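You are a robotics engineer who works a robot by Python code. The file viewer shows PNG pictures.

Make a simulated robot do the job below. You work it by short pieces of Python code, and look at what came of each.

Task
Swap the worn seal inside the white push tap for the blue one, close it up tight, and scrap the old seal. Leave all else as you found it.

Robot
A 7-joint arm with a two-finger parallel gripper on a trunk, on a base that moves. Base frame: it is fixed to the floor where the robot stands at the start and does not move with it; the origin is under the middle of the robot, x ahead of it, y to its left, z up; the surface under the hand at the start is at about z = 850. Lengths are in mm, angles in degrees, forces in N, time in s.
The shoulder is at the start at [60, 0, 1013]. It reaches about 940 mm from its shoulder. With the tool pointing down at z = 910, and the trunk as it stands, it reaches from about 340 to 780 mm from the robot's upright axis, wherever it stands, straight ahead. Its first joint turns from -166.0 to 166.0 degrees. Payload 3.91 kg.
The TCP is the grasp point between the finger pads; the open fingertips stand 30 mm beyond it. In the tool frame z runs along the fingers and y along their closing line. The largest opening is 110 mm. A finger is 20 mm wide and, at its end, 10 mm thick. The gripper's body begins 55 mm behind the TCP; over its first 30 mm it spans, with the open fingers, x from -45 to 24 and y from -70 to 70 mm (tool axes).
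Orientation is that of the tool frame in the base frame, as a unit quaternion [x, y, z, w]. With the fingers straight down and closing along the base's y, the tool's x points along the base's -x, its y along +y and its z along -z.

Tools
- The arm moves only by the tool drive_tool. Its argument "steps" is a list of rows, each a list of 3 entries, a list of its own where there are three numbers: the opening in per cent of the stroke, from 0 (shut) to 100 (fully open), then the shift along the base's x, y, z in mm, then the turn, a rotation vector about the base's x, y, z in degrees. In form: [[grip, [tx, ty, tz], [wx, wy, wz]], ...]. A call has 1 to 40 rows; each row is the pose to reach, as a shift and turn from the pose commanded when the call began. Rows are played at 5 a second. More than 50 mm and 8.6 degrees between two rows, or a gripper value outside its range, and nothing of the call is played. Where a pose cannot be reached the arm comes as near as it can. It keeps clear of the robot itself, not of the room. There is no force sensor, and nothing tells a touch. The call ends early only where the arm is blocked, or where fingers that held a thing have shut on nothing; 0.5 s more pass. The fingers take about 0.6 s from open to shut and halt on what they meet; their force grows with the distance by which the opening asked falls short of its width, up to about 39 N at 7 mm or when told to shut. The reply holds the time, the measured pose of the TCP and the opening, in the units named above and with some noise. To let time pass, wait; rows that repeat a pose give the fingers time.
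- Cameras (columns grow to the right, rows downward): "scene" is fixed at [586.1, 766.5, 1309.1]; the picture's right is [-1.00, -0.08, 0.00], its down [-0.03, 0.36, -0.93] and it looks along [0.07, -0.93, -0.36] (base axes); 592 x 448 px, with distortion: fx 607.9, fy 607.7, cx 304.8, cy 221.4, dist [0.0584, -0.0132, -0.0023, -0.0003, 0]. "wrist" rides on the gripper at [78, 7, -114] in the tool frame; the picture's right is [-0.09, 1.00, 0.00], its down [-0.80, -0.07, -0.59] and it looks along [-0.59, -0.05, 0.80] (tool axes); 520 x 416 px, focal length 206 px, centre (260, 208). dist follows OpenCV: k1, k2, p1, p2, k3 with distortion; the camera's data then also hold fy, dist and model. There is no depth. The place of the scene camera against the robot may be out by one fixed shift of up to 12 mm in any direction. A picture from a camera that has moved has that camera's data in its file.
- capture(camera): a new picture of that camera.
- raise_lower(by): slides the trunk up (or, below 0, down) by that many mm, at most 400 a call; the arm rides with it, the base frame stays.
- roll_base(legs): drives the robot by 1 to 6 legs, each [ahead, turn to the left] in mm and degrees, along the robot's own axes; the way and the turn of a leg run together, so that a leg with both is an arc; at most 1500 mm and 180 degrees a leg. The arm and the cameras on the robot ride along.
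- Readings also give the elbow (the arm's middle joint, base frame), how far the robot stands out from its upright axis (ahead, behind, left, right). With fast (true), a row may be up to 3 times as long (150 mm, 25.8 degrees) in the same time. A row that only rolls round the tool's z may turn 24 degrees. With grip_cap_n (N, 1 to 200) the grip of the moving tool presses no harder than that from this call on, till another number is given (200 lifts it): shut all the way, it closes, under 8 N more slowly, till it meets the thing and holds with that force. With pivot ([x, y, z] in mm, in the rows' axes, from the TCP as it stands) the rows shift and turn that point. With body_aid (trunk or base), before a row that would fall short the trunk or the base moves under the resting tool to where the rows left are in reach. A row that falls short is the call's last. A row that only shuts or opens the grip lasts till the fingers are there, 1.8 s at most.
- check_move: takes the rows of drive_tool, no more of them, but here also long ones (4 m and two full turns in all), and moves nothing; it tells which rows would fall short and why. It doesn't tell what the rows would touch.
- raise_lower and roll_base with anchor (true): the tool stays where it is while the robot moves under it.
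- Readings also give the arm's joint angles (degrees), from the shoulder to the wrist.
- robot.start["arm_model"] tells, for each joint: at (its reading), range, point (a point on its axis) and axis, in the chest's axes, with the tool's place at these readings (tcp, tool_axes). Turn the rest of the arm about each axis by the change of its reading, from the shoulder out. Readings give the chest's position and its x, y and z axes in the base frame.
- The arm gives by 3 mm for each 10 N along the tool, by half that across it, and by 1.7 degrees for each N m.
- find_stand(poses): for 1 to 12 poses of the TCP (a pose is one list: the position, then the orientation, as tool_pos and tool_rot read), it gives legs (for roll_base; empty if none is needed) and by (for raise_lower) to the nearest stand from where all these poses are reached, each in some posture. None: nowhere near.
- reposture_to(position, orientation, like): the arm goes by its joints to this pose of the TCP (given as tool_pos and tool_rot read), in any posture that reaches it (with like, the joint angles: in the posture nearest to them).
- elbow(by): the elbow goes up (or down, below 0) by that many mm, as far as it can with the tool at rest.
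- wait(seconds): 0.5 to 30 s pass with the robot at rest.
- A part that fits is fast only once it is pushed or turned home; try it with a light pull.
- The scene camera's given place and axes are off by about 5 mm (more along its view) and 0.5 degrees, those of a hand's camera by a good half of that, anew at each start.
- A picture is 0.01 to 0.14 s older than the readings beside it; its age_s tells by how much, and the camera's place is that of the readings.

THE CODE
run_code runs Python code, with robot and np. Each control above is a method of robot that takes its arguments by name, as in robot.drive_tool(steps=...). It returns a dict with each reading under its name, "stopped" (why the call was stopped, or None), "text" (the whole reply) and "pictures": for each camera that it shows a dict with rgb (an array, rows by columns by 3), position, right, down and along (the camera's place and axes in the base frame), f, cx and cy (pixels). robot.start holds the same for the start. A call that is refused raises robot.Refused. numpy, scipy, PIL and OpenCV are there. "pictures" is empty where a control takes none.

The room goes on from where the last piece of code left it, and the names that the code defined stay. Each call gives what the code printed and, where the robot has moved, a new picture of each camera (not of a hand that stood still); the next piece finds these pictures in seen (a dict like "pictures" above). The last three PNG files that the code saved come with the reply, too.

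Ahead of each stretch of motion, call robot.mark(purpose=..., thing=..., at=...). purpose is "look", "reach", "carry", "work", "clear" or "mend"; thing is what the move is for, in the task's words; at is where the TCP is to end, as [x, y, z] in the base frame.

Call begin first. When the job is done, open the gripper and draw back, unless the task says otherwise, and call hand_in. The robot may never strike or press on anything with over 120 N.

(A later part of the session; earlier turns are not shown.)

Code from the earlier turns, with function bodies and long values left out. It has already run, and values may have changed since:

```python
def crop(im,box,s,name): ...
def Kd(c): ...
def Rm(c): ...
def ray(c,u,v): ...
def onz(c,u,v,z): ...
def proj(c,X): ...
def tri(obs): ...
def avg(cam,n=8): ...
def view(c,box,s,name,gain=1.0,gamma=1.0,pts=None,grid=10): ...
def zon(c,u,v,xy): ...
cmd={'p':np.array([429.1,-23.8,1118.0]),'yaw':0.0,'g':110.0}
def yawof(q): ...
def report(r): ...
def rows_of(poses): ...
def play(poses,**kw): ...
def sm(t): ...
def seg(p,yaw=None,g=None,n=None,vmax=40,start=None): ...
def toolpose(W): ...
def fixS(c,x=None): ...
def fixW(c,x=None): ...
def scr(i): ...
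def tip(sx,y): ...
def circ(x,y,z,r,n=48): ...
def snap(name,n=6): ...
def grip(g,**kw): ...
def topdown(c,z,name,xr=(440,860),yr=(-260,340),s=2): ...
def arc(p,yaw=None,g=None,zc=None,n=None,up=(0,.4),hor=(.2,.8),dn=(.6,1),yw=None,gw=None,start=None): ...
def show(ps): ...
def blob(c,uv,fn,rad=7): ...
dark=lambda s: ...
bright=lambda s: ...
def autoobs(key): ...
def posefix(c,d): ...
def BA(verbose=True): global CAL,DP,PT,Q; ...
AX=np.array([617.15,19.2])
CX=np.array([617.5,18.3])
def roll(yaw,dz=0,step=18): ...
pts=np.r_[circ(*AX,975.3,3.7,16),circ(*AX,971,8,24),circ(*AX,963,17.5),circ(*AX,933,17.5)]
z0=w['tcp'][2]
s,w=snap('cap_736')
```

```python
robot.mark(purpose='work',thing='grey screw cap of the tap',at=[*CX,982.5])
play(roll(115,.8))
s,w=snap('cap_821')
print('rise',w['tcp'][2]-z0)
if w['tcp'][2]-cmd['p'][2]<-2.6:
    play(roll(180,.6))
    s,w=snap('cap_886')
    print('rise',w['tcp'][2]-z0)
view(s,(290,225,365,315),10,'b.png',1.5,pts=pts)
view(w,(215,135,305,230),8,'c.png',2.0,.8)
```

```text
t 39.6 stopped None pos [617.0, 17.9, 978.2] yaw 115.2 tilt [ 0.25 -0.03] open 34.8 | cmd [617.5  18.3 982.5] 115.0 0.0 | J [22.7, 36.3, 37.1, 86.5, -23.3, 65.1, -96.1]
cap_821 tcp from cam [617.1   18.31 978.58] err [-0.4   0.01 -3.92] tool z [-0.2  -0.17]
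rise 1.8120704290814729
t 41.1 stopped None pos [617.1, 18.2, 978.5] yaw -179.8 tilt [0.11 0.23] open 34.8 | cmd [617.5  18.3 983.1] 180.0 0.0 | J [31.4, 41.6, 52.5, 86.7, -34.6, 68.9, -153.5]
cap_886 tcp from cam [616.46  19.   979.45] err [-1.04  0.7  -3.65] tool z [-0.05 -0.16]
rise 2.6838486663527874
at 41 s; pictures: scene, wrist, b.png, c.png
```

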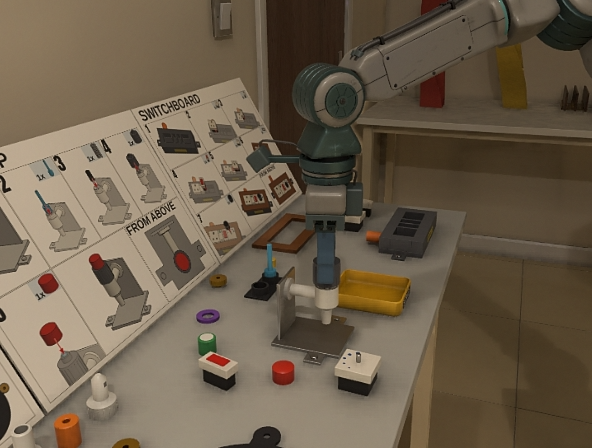

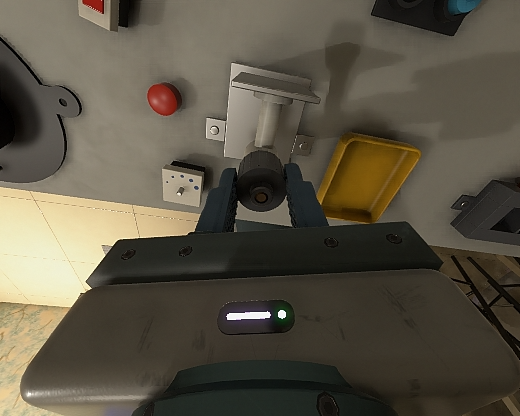

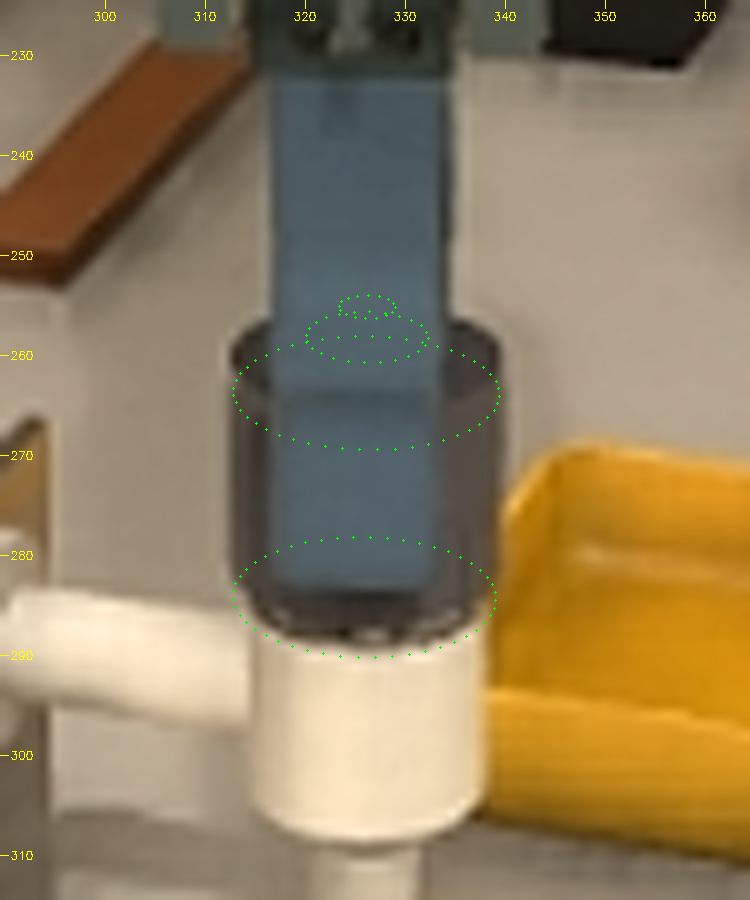

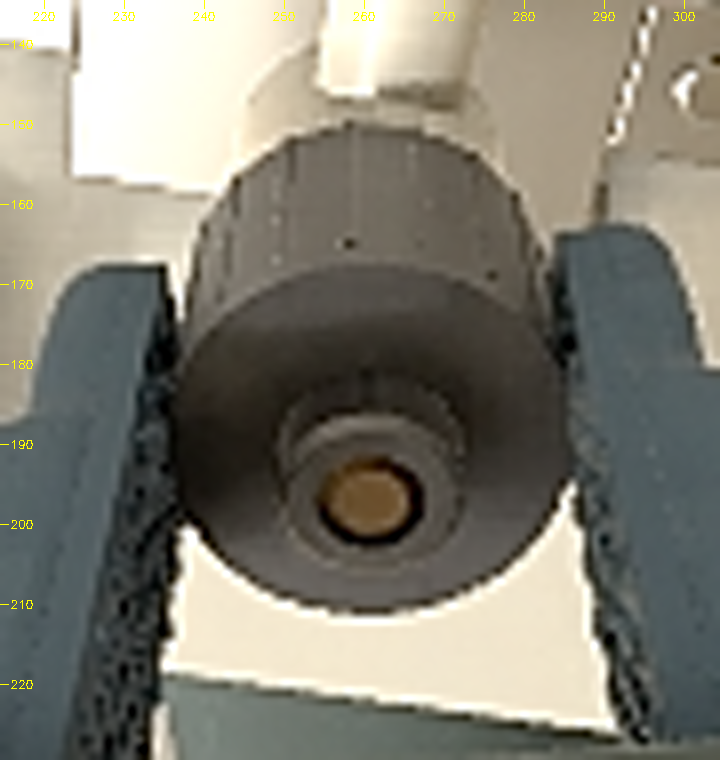

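```python
robot.mark(purpose='reach',thing='grey screw cap of the tap',at=[*CX,979.3])
play([(np.array([*CX,980]),180,0),(np.array([*CX,980]),180,46)])
play(roll(-140,-.7,22))
grip(0)
s,w=snap('cap_grip4')
view(s,(290,225,365,315),10,'a.png',1.5,pts=pts)
z0=w['tcp'][2]
robot.mark(purpose='work',thing='grey screw cap of the tap',at=[*CX,985])
for yaw,dz in [(-20,4.4),(75,.7),(180,.8)]:
    r=play(roll(yaw,dz))
    s,w=snap('cap_%d'%(886+140+yaw))
    e=(w['tcp'][2]+r['tool_pos'][2])/2-cmd['p'][2]
    print('rise',w['tcp'][2]-z0,e)
    if e>-2.4: break
view(s,(290,225,365,315),10,'b.png',1.5,pts=pts)
view(w,(215,135,305,230),8,'c.png',2.0,.8)
```

```text
t 41.7 stopped None pos [618.2, 18.8, 981.0] yaw 179.9 tilt [-0.11  0.23] open 46.0 | cmd [617.5  18.3 980. ] 180.0 46.0 | J [31.1, 41.6, 52.4, 86.5, -34.5, 69.0, -153.0]
t 45.3 stopped None pos [617.9, 19.2, 979.4] yaw -140.1 tilt [ 0.19 -0.18] open 46.0 | cmd [617.5  18.3 979.3] -140.0 46.0 | J [-14.9, 33.0, -19.2, 86.3, 11.8, 62.8, 133.3]
t 46.1 stopped None pos [617.9, 19.2, 979.3] yaw -140.2 tilt [ 0.19 -0.18] open 35.1 | cmd [617.5  18.3 979.3] -140.0 0.0 | J [-14.9, 33.0, -19.2, 86.3, 11.8, 62.8, 133.4]
cap_grip4 tcp from cam [618.8   19.22 978.49] err [ 1.3   0.92 -0.81] tool z [-0.11  0.17]
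t 48.1 stopped None pos [616.5, 19.3, 979.4] yaw -20.0 tilt [0.25 0.07] open 35.1 | cmd [617.5  18.3 983.7] -20.0 0.0 | J [3.6, 31.6, 8.0, 86.7, -4.8, 62.2, 25.4]
cap_1006 tcp from cam [616.1   19.8  980.47] err [-1.4   1.5  -3.23] tool z [-0.21 -0.06]
rise 1.9843233073434021 -3.762939860491201
t 49.8 stopped None pos [617.6, 17.6, 983.8] yaw 75.1 tilt [-0.02 -0.16] open 35.1 | cmd [617.5  18.3 984.4] 75.0 0.0 | J [17.1, 33.9, 28.0, 86.1, -16.9, 64.2, -61.1]
cap_1101 tcp from cam [617.77  17.67 984.27] err [ 0.27 -0.63 -0.13] tool z [ 0.01 -0.03]
rise 5.783228203301405 -0.3634874125121996
at 50 s; pictures: scene, wrist, a.png, b.png, c.png
```

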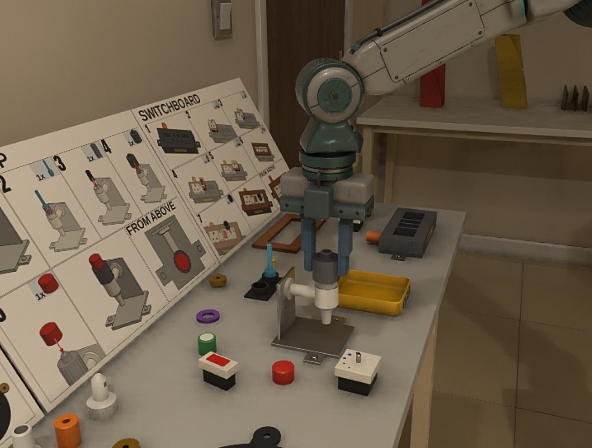

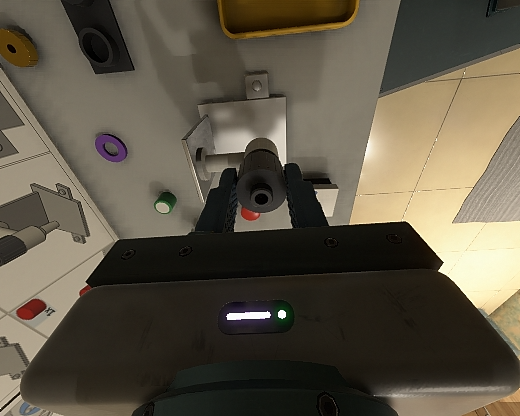

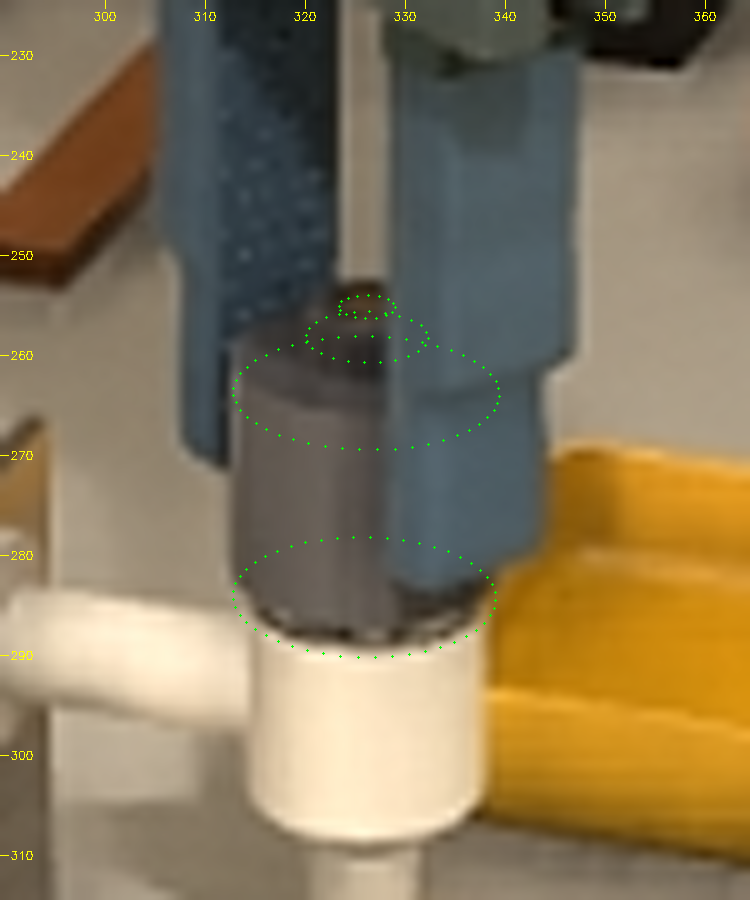

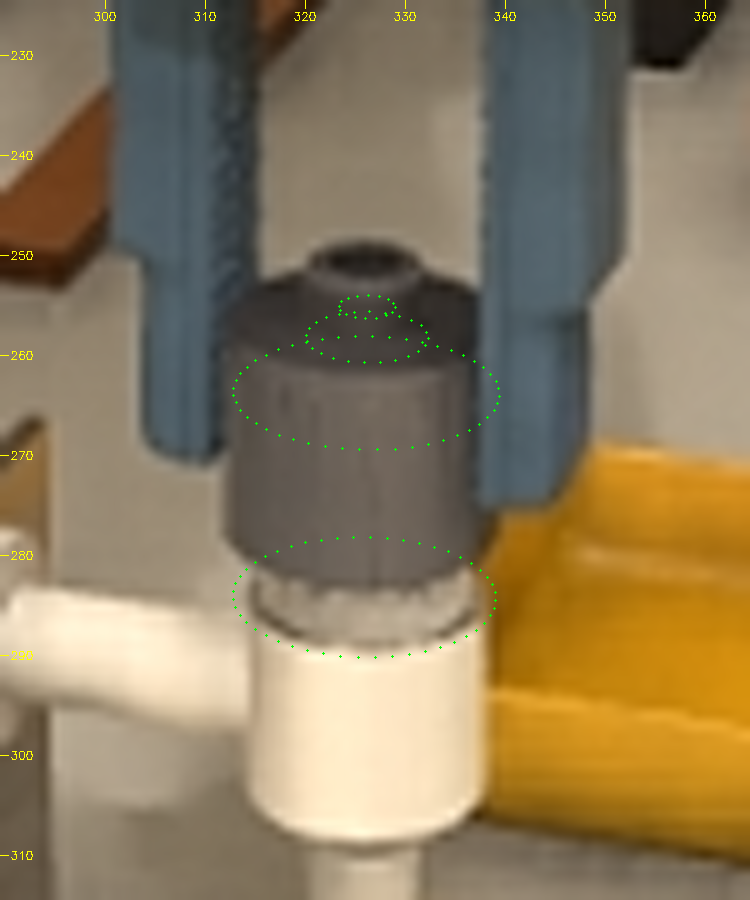

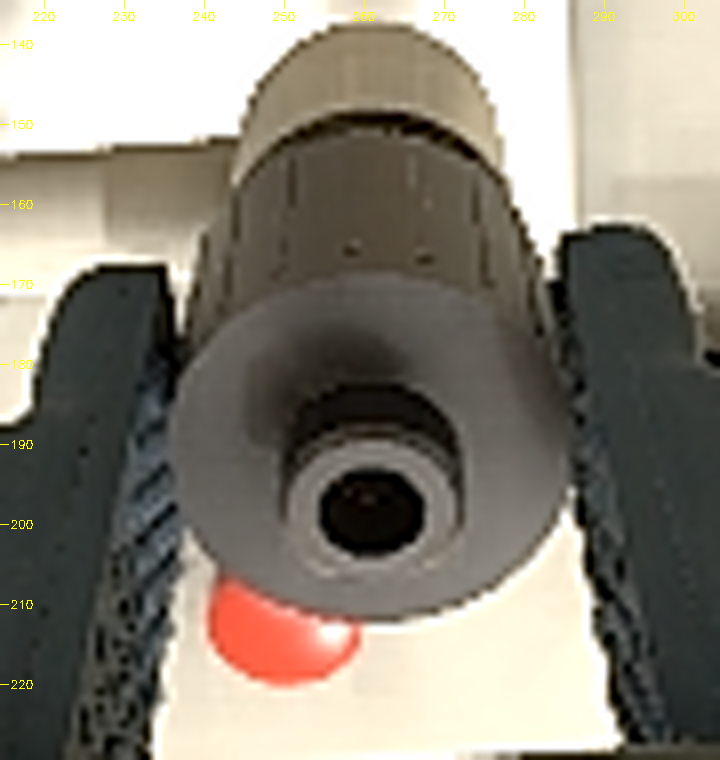

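```python
CAP=np.array([635,175,886.8])
robot.mark(purpose='carry',thing='grey screw cap of the tap',at=CAP.tolist())
play(seg([617.2,18.8,1036],n=8))
s,w=snap('cap_off')
view(s,(290,205,365,315),9,'b.png',1.5)
view(w,(215,115,305,230),8,'c.png',2.0,.8)
```

```text
t 51.7 stopped None pos [618.0, 18.2, 1035.1] yaw 75.1 tilt [-0.02 -0.16] open 35.1 | cmd [ 617.2   18.8 1036. ] 75.0 0.0 | J [17.2, 31.2, 28.7, 81.6, -15.2, 70.9, -62.1]
cap_off tcp from cam [ 618.23   19.02 1034.02] err [ 1.03  0.22 -1.98] tool z [0.07 0.14]
at 52 s; pictures: scene, wrist, b.png, c.png
```

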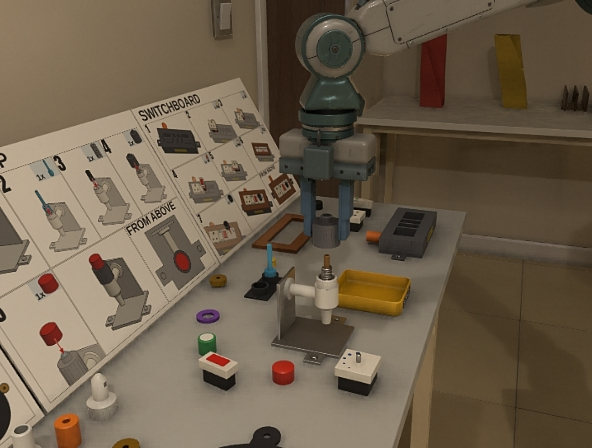

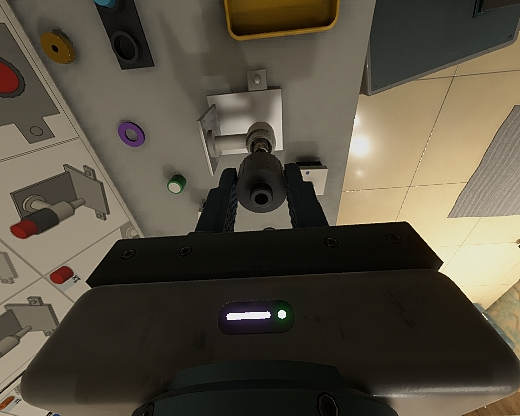

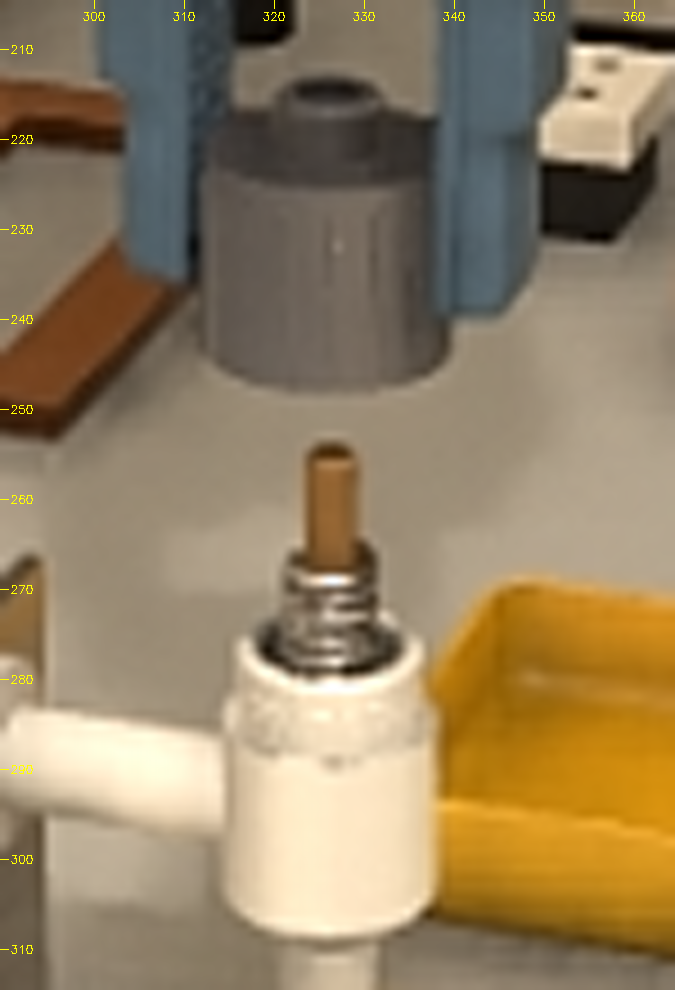

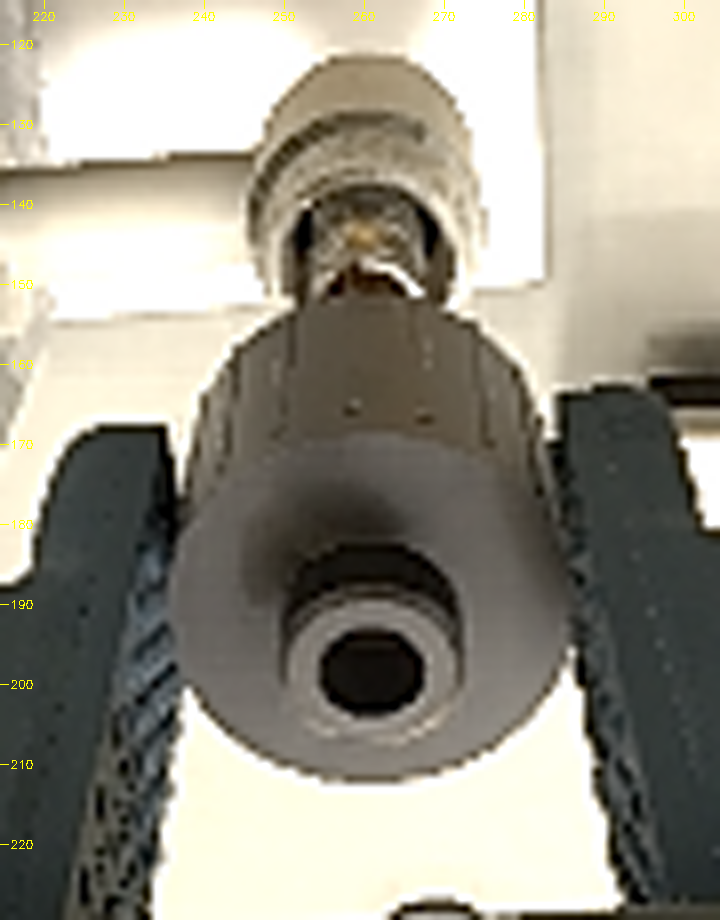

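```python
for n,a in [('stem top',(326.35,255)),('spring top',(326.2,267.2)),('neck top',(326.2,276.8)),('shoulder',(326,284.5))]:
    print(n,zon(s,*a,AX))
# cap bottom in the hand
r_=ray(s,325.7,248.1);d=r_[:2]/np.linalg.norm(r_[:2]);print('cap bottom',zon(s,325.7,248.1,np.array([618,19])-17.6*d))
ps=arc(CAP+[0,0,6],hor=(0,.65),dn=(.3,1),n=11)
ps+=seg(CAP,n=3,start=ps[-1])
play(ps)
s,w=snap('cap_down')
pts=np.r_[circ(*CAP[:2],847,17.6),circ(*CAP[:2],877,17.6)]
view(s,(265,360,345,430),10,'a.png',1.5,pts=pts)
view(w,(215,120,305,225),8,'b.png',1.5,pts=pts)
view(s,(305,245,350,315),14,'c.png',1.2)
```

```text
stem top (array([617.  ,  19.19, 975.6 ]), np.float64(797.7209402491784))
spring top (array([617.04,  19.2 , 957.94]), np.float64(805.1644337474266))
neck top (array([616.92,  19.19, 943.85]), np.float64(811.3305836484991))
shoulder (array([617.08,  19.2 , 932.41]), np.float64(816.4782917984895))
cap bottom (array([617.15,  36.58, 993.07]), np.float64(774.745669693329))
t 54.6 stopped None pos [635.0, 174.5, 889.7] yaw 75.0 tilt [0. 0.] open 35.1 | cmd [635.  175.  886.8] 75.0 0.0 | J [-0.6, 46.6, 26.7, 80.4, -22.5, 58.3, -43.1]
cap_down tcp from cam [635.23 176.39 889.28] err [0.23 1.39 2.48] tool z [ 0.04 -0.03]
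at 55 s; pictures: scene, wrist, a.png, b.png, c.png
```

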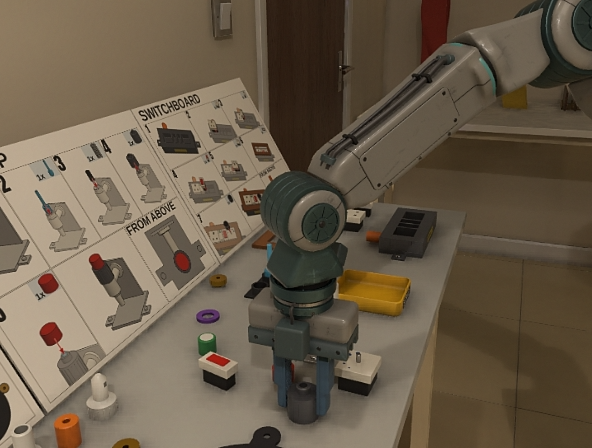

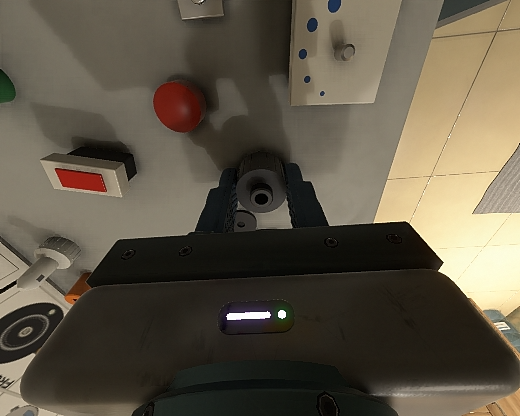

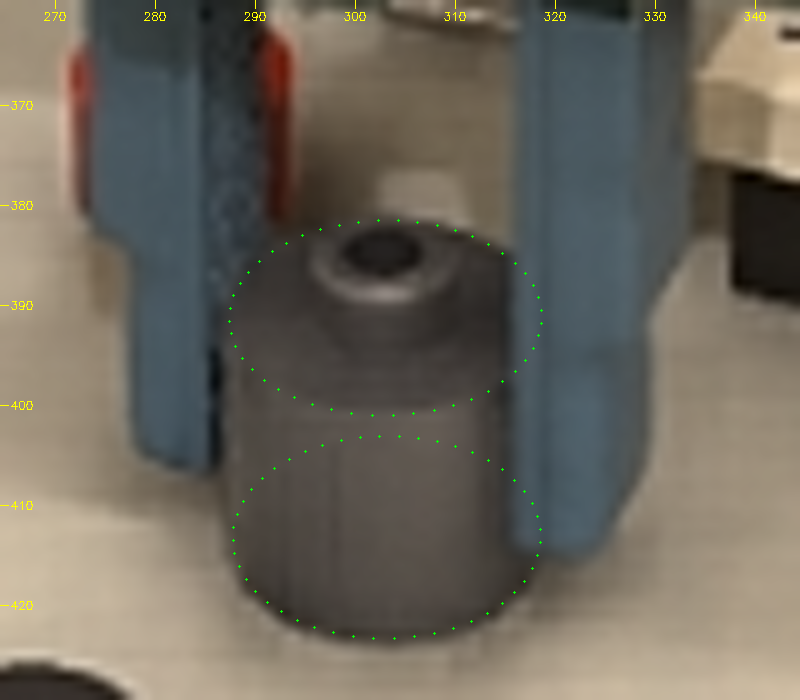

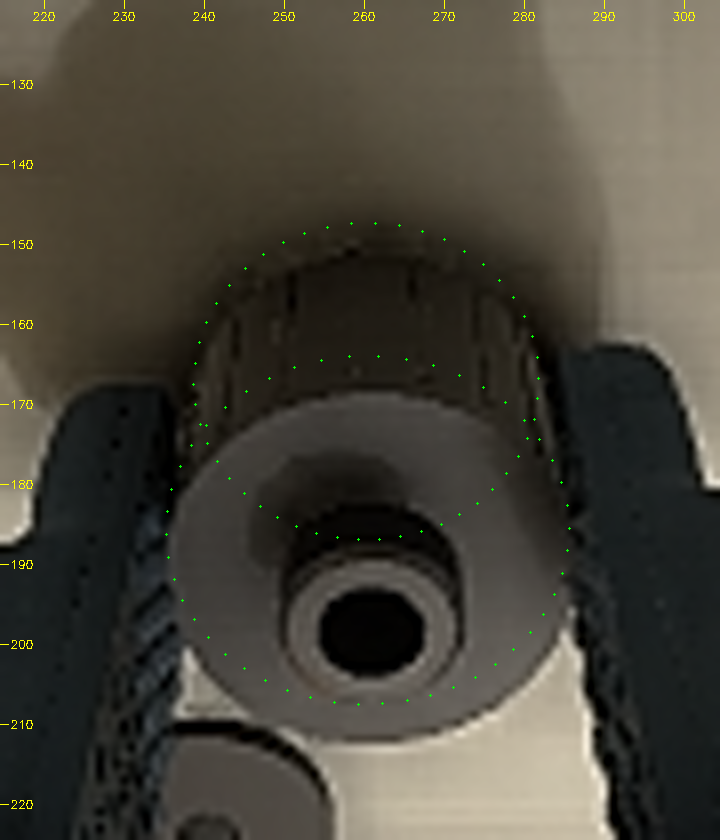

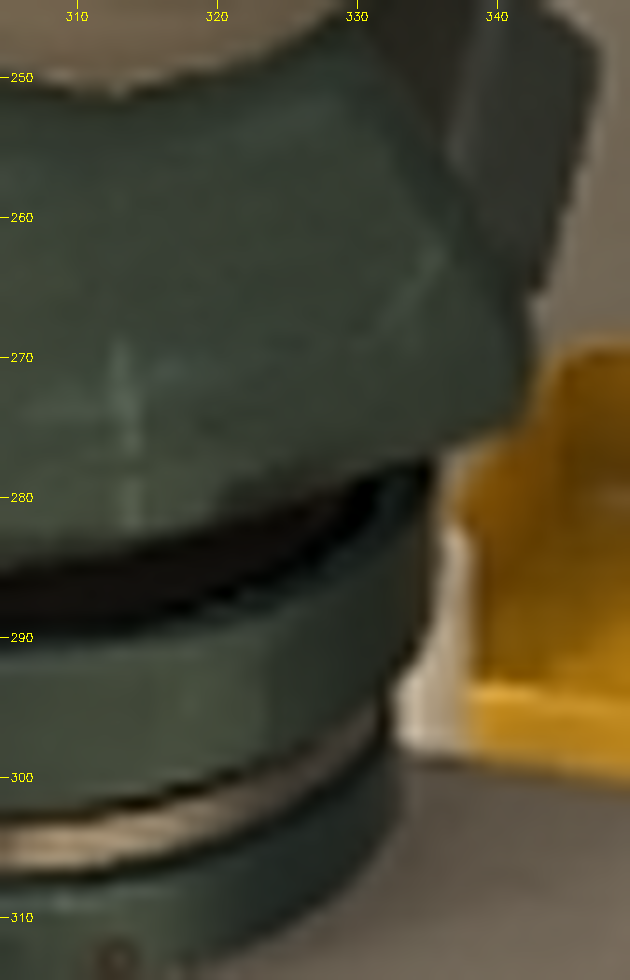

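```python
robot.mark(purpose='clear',thing='grey screw cap of the tap',at=[635,175,889.3])
play([(np.array([635,175,889.2]),75,0),(np.array([635,175,889.2]),75,48)])
s,w=snap('cap_rel')
view(w,(215,135,305,230),6,'a.png',2.0,.8)
robot.mark(purpose='reach',thing='worn seal',at=[617.2,18.8,992.5])
ps=arc([617.0,18.8,1016],g=22,zc=1022,up=(0,.55),hor=(.3,.95),dn=(.8,1),gw=(.35,.9),n=13)
play(ps)
s,w=snap('old_above')
pts=np.r_[circ(*AX,975.4,3.7,16),circ(*AX,958,7,24),circ(*AX,944,10),circ(*AX,944,13.5)]
view(s,(295,215,360,315),10,'b.png',1.3,pts=pts)
view(w,(225,125,295,205),12,'c.png',1.5,pts=pts)
```

```text
t 55.3 stopped None pos [634.1, 174.0, 888.7] yaw 75.0 tilt [0. 0.] open 47.9 | cmd [635.  175.  889.2] 75.0 48.0 | J [-0.6, 46.5, 26.6, 80.5, -22.5, 58.3, -43.1]
cap_rel tcp from cam [635.99 174.56 889.77] err [ 0.99 -0.44  0.57] tool z [ 0.02 -0.11]
t 58.4 stopped None pos [616.7, 19.5, 1015.5] yaw 75.2 tilt [-0.02 -0.16] open 22.5 | cmd [ 617.    18.8 1016. ] 75.0 22.0 | J [17.1, 32.0, 28.2, 83.6, -15.5, 68.2, -61.8]
old_above tcp from cam [ 616.86   19.81 1014.71] err [-0.14  1.01 -1.29] tool z [-0.03  0.09]
at 58 s; pictures: scene, wrist, a.png, b.png, c.png
```

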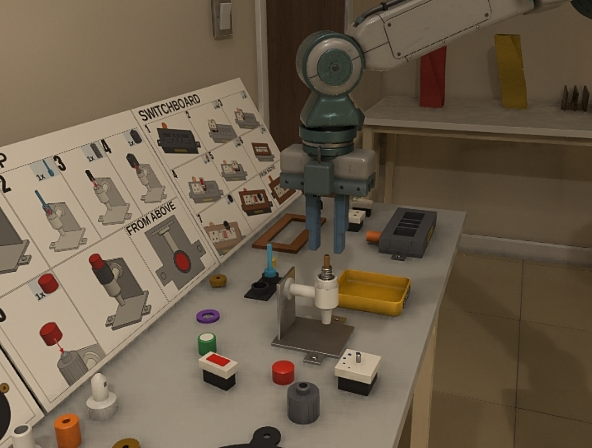

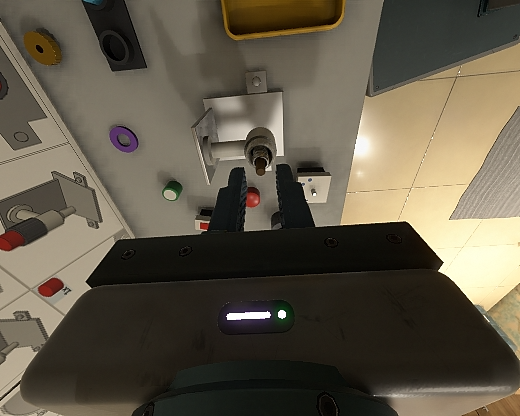

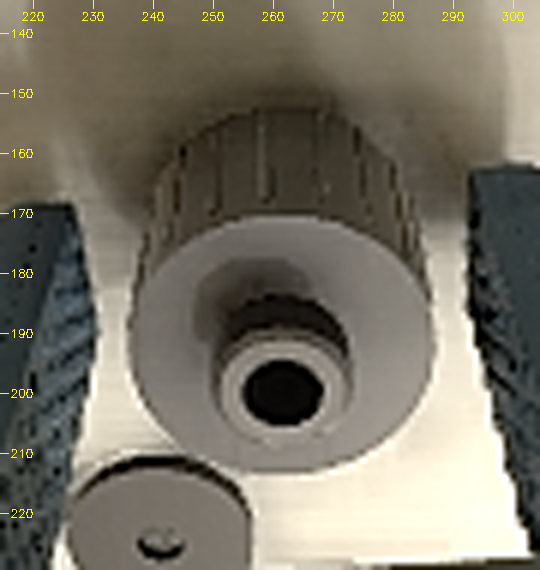

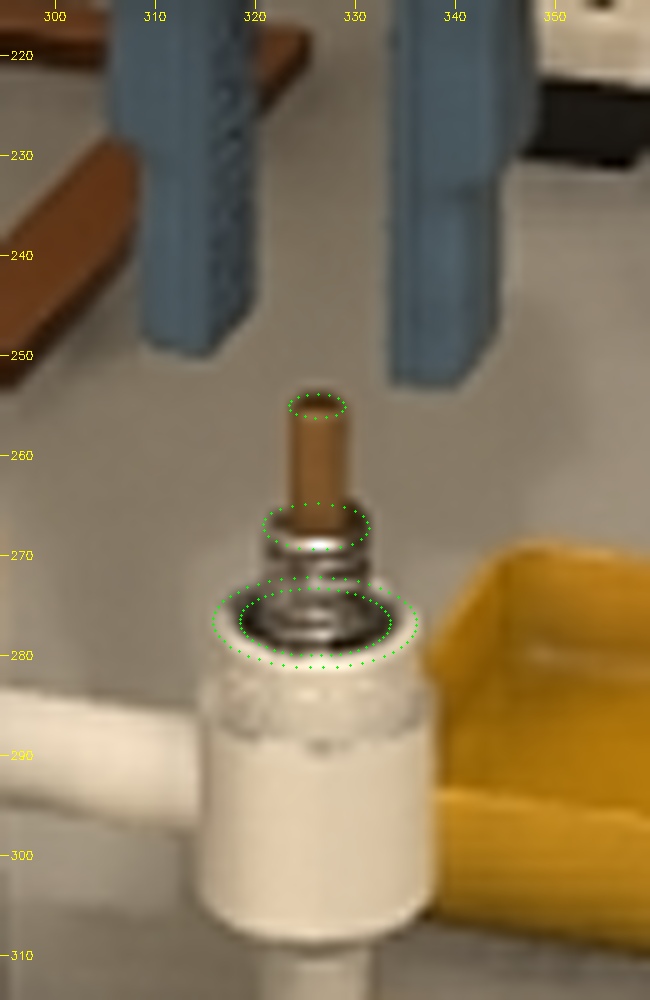

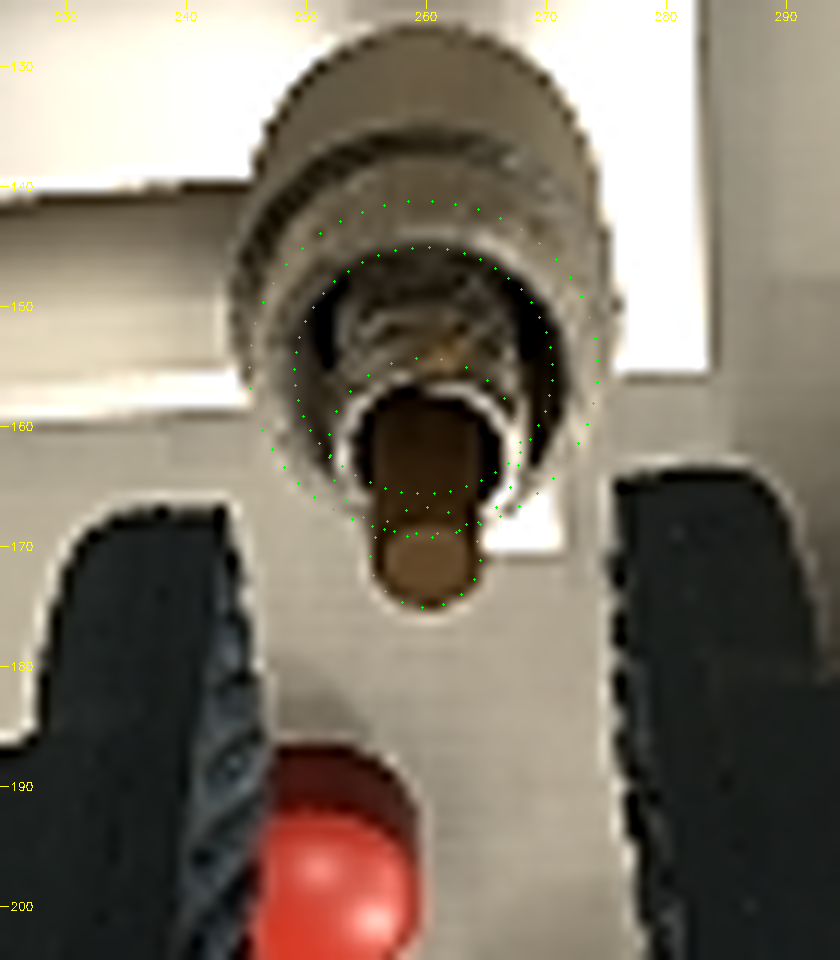

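```python
play(seg([617.1,18.6,993],g=18,n=4))
grip(0,grip_cap_n=25)
s,w=snap('old_grip')
view(s,(295,215,360,315),8,'a.png',1.3,pts=pts)
robot.mark(purpose='work',thing='worn seal',at=[617.1,18.6,1046])
r=play(seg([617.1,18.6,998],n=3))
s,w=snap('old_pull')
if r['tool_pos'][2]>995.3:
    play(seg([617.1,18.6,1046],n=7))
    s,w=snap('old_up')
view(s,(295,195,360,315),8,'b.png',1.3)
view(w,(225,125,295,205),12,'c.png',2,.8)
```

```text
t 59.4 stopped None pos [615.9, 19.1, 994.2] yaw 75.2 tilt [0. 0.] open 19.3 | cmd [617.1  18.6 993. ] 75.0 18.0 | J [17.7, 33.6, 29.3, 85.5, -17.1, 65.4, -60.5]
t 60.2 stopped None pos [615.9, 19.0, 994.2] yaw 75.2 tilt [ 0.16 -0.02] open 6.6 | cmd [617.1  18.6 993. ] 75.0 0.0 | J [17.7, 33.6, 29.2, 85.5, -17.2, 65.4, -60.5]
old_grip tcp from cam [618.28  20.84 993.92] err [1.18 2.24 0.92] tool z [0.06 0.15]
t 61.3 stopped None pos [616.4, 19.4, 998.8] yaw 75.2 tilt [0. 0.] open 6.6 | cmd [617.1  18.6 998. ] 75.0 0.0 | J [17.8, 33.2, 29.3, 85.3, -17.0, 66.0, -60.6]
old_pull tcp from cam [617.55  20.31 998.01] err [0.45 1.71 0.01] tool z [-0.06  0.11]
t 62.9 stopped None pos [615.7, 20.1, 1045.6] yaw 75.2 tilt [ 0.16 -0.02] open 6.6 | cmd [ 617.1   18.6 1046. ] 75.0 0.0 | J [17.8, 31.0, 30.0, 80.7, -15.5, 72.5, -61.8]
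old_up tcp from cam [ 617.32   21.25 1044.02] err [ 0.22  2.65 -1.98] tool z [-0.1   0.13]
at 63 s; pictures: scene, wrist, a.png, b.png, c.png
```

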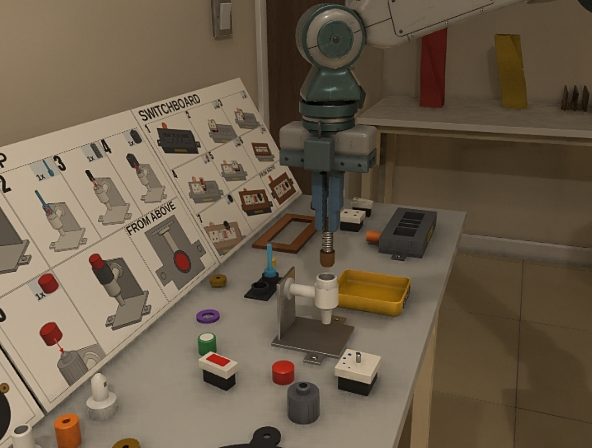

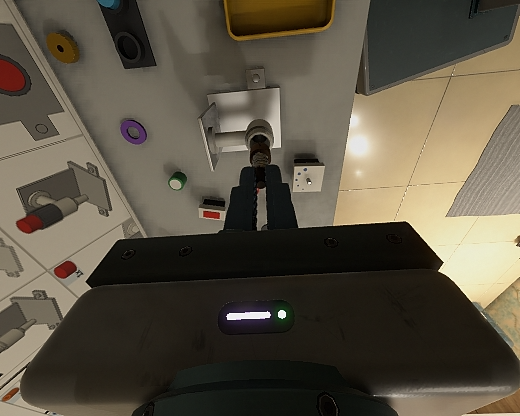

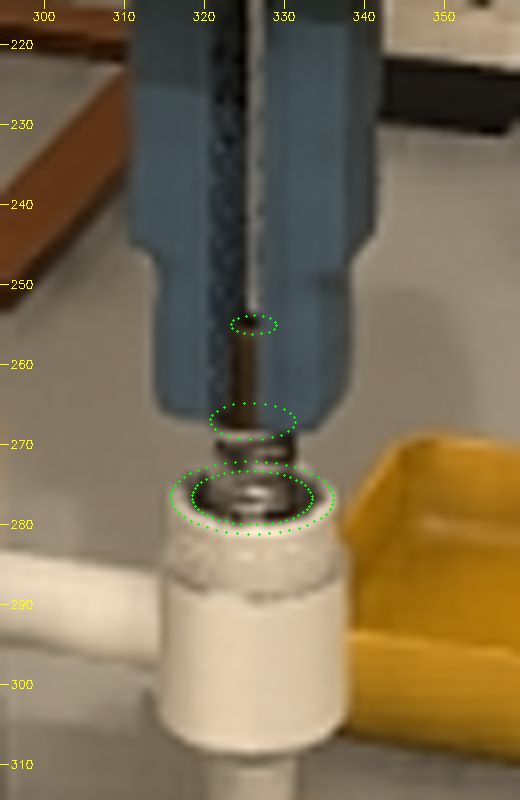

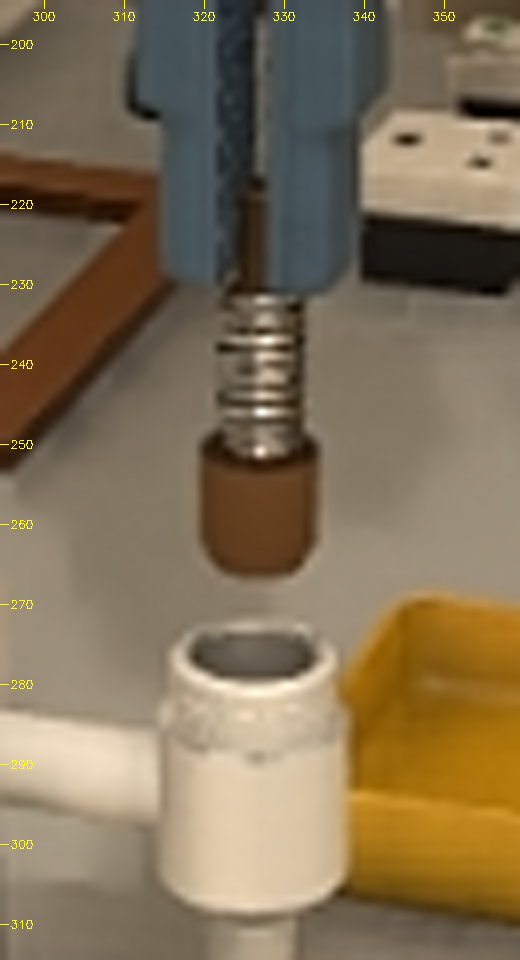

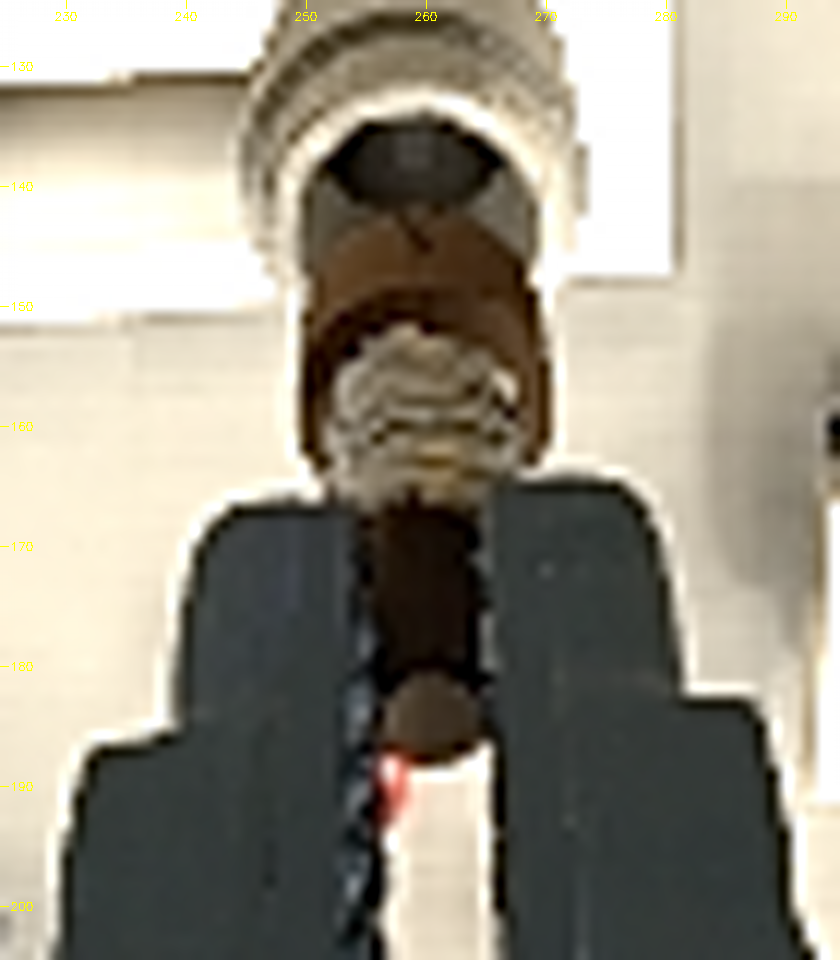

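```python
def intool(w,u,v,zt):
    r=w['Rt'].T@ray(w,u,v);p=w['Rt'].T@(w['position']-w['tcp']);return p+r*(zt-p[2])/r[2]
def tcirc(w,x,y,z,r,n=32): return w['tcp']+circ(x,y,z,r,n)@w['Rt'].T
for n,a in [('stem top',(326.8,218)),('head top',(326.9,250.2)),('bottom',(326.8,264.3))]:
    print(n,zon(s,*a,AX))
print(intool(w,260.5,184.2,18.3),intool(w,260,158.8,66))
SOCK=PT['sock'][:2].copy()
robot.mark(purpose='carry',thing='worn seal with the spring',at=[*SOCK,934])
ps=arc([*SOCK,956],hor=(0,.75),dn=(.45,1),n=11)
play(ps)
s,w=snap('old_over')
pts=np.r_[circ(*SOCK,861.5,10.3),circ(*SOCK,861.5,13.3)]
view(s,(230,220,300,310),11,'b.png',1.8,.8,pts=pts)
view(w,(220,80,300,185),10,'c.png',2.5,.7,pts=pts)
```

```text
stem top (array([ 616.9 ,   19.19, 1027.48]), np.float64(777.7628686906735))
head top (array([616.35,  19.17, 982.48]), np.float64(794.9078511982999))
bottom (array([616.29,  19.16, 962.17]), np.float64(803.3503833613976))
[ 0.46 -0.14 18.3 ] [-0.42 -0.44 66.  ]
t 65.5 stopped None pos [728.1, -109.7, 953.9] yaw 75.2 tilt [ 0.16 -0.02] open 6.6 | cmd [ 728.39 -109.8   956.  ] 75.0 0.0 | J [19.4, 55.5, 24.6, 50.2, -20.5, 77.8, -75.3]
old_over tcp from cam [ 729.34 -108.91  954.11] err [ 0.95  0.88 -1.89] tool z [-0.01  0.09]
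at 65 s; pictures: scene, wrist, b.png, c.png
```

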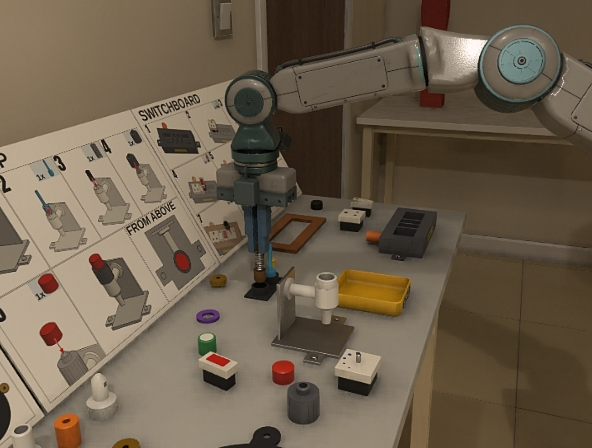

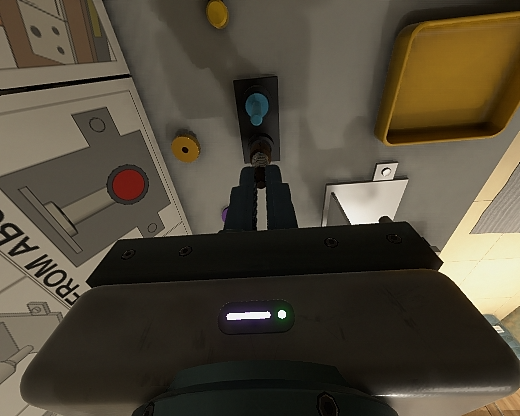

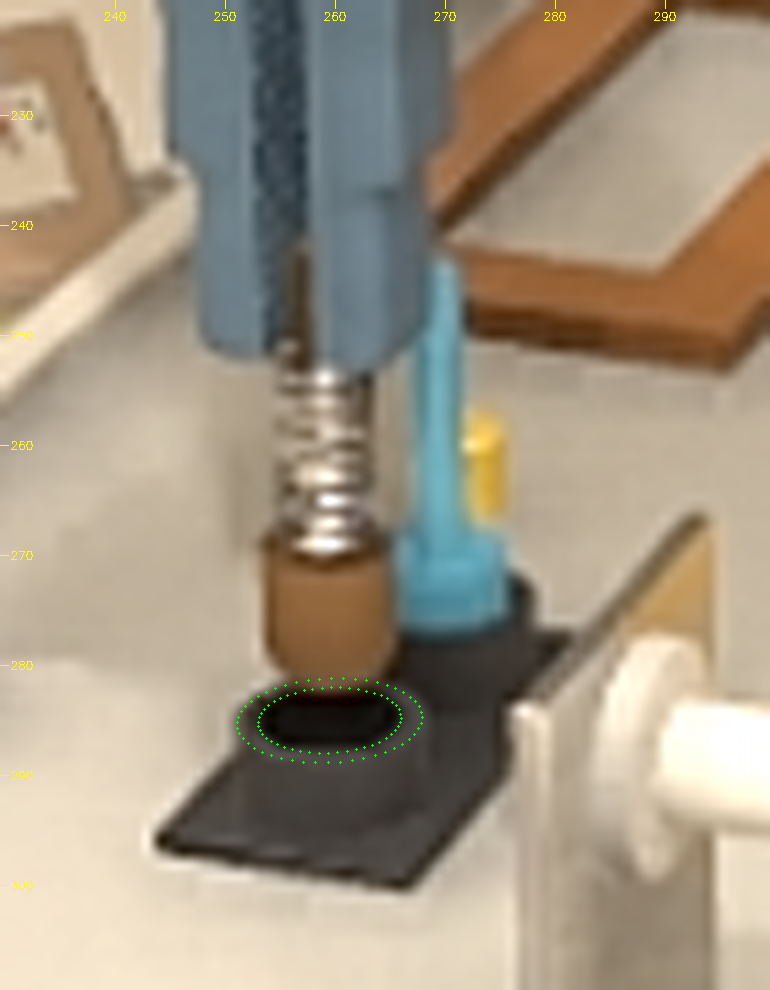

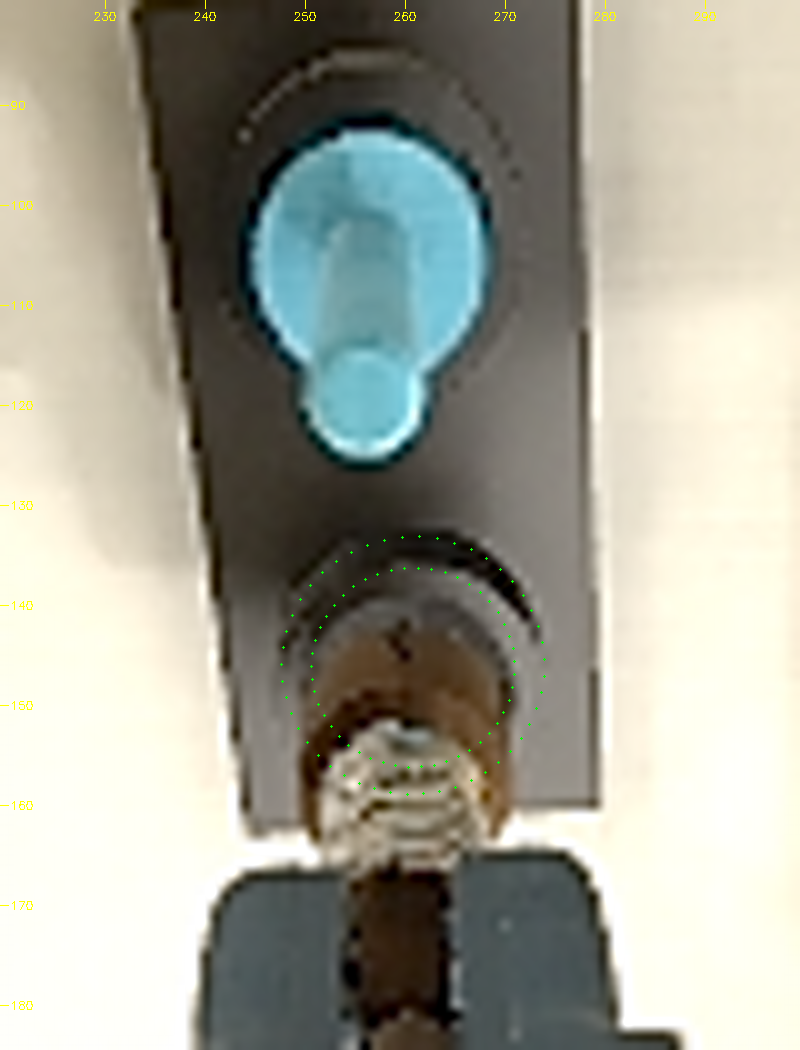

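```python
view(w,(160,60,420,230),5,'a.png',2.2,.7,pts=np.array(list(PT.values())))
view(w,(235,122,290,170),20,'b.png',3.2,1.0)
view(w,(225,65,290,130),16,'c.png',3.2,.8)
for k in ['rackc','rack2','brass','screwR','cornerR','bluetop','bluehead','sock']: print(k,PT[k],proj(w,PT[k]))
```

```text
rackc [752.47 -95.68 848.85] [[244.83 161.23]]
rack2 [713.36 -84.99 849.25] [[280.95 158.6 ]]
brass [ 801.17 -134.2   860.38] [[185.73 147.95]]
screwR [603.56 -31.44 851.39] [[386.38 169.98]]
cornerR [577.8  -11.99 851.35] [[409.6  177.33]]
bluetop [ 717.56 -150.    915.37] [[256.46 115.35]]
bluehead [ 717.87 -152.28  867.5 ] [[255.75  99.69]]
sock [ 728.39 -109.8   861.46] [[260.82 146.54]]
at 65 s; pictures: a.png, b.png, c.png
```

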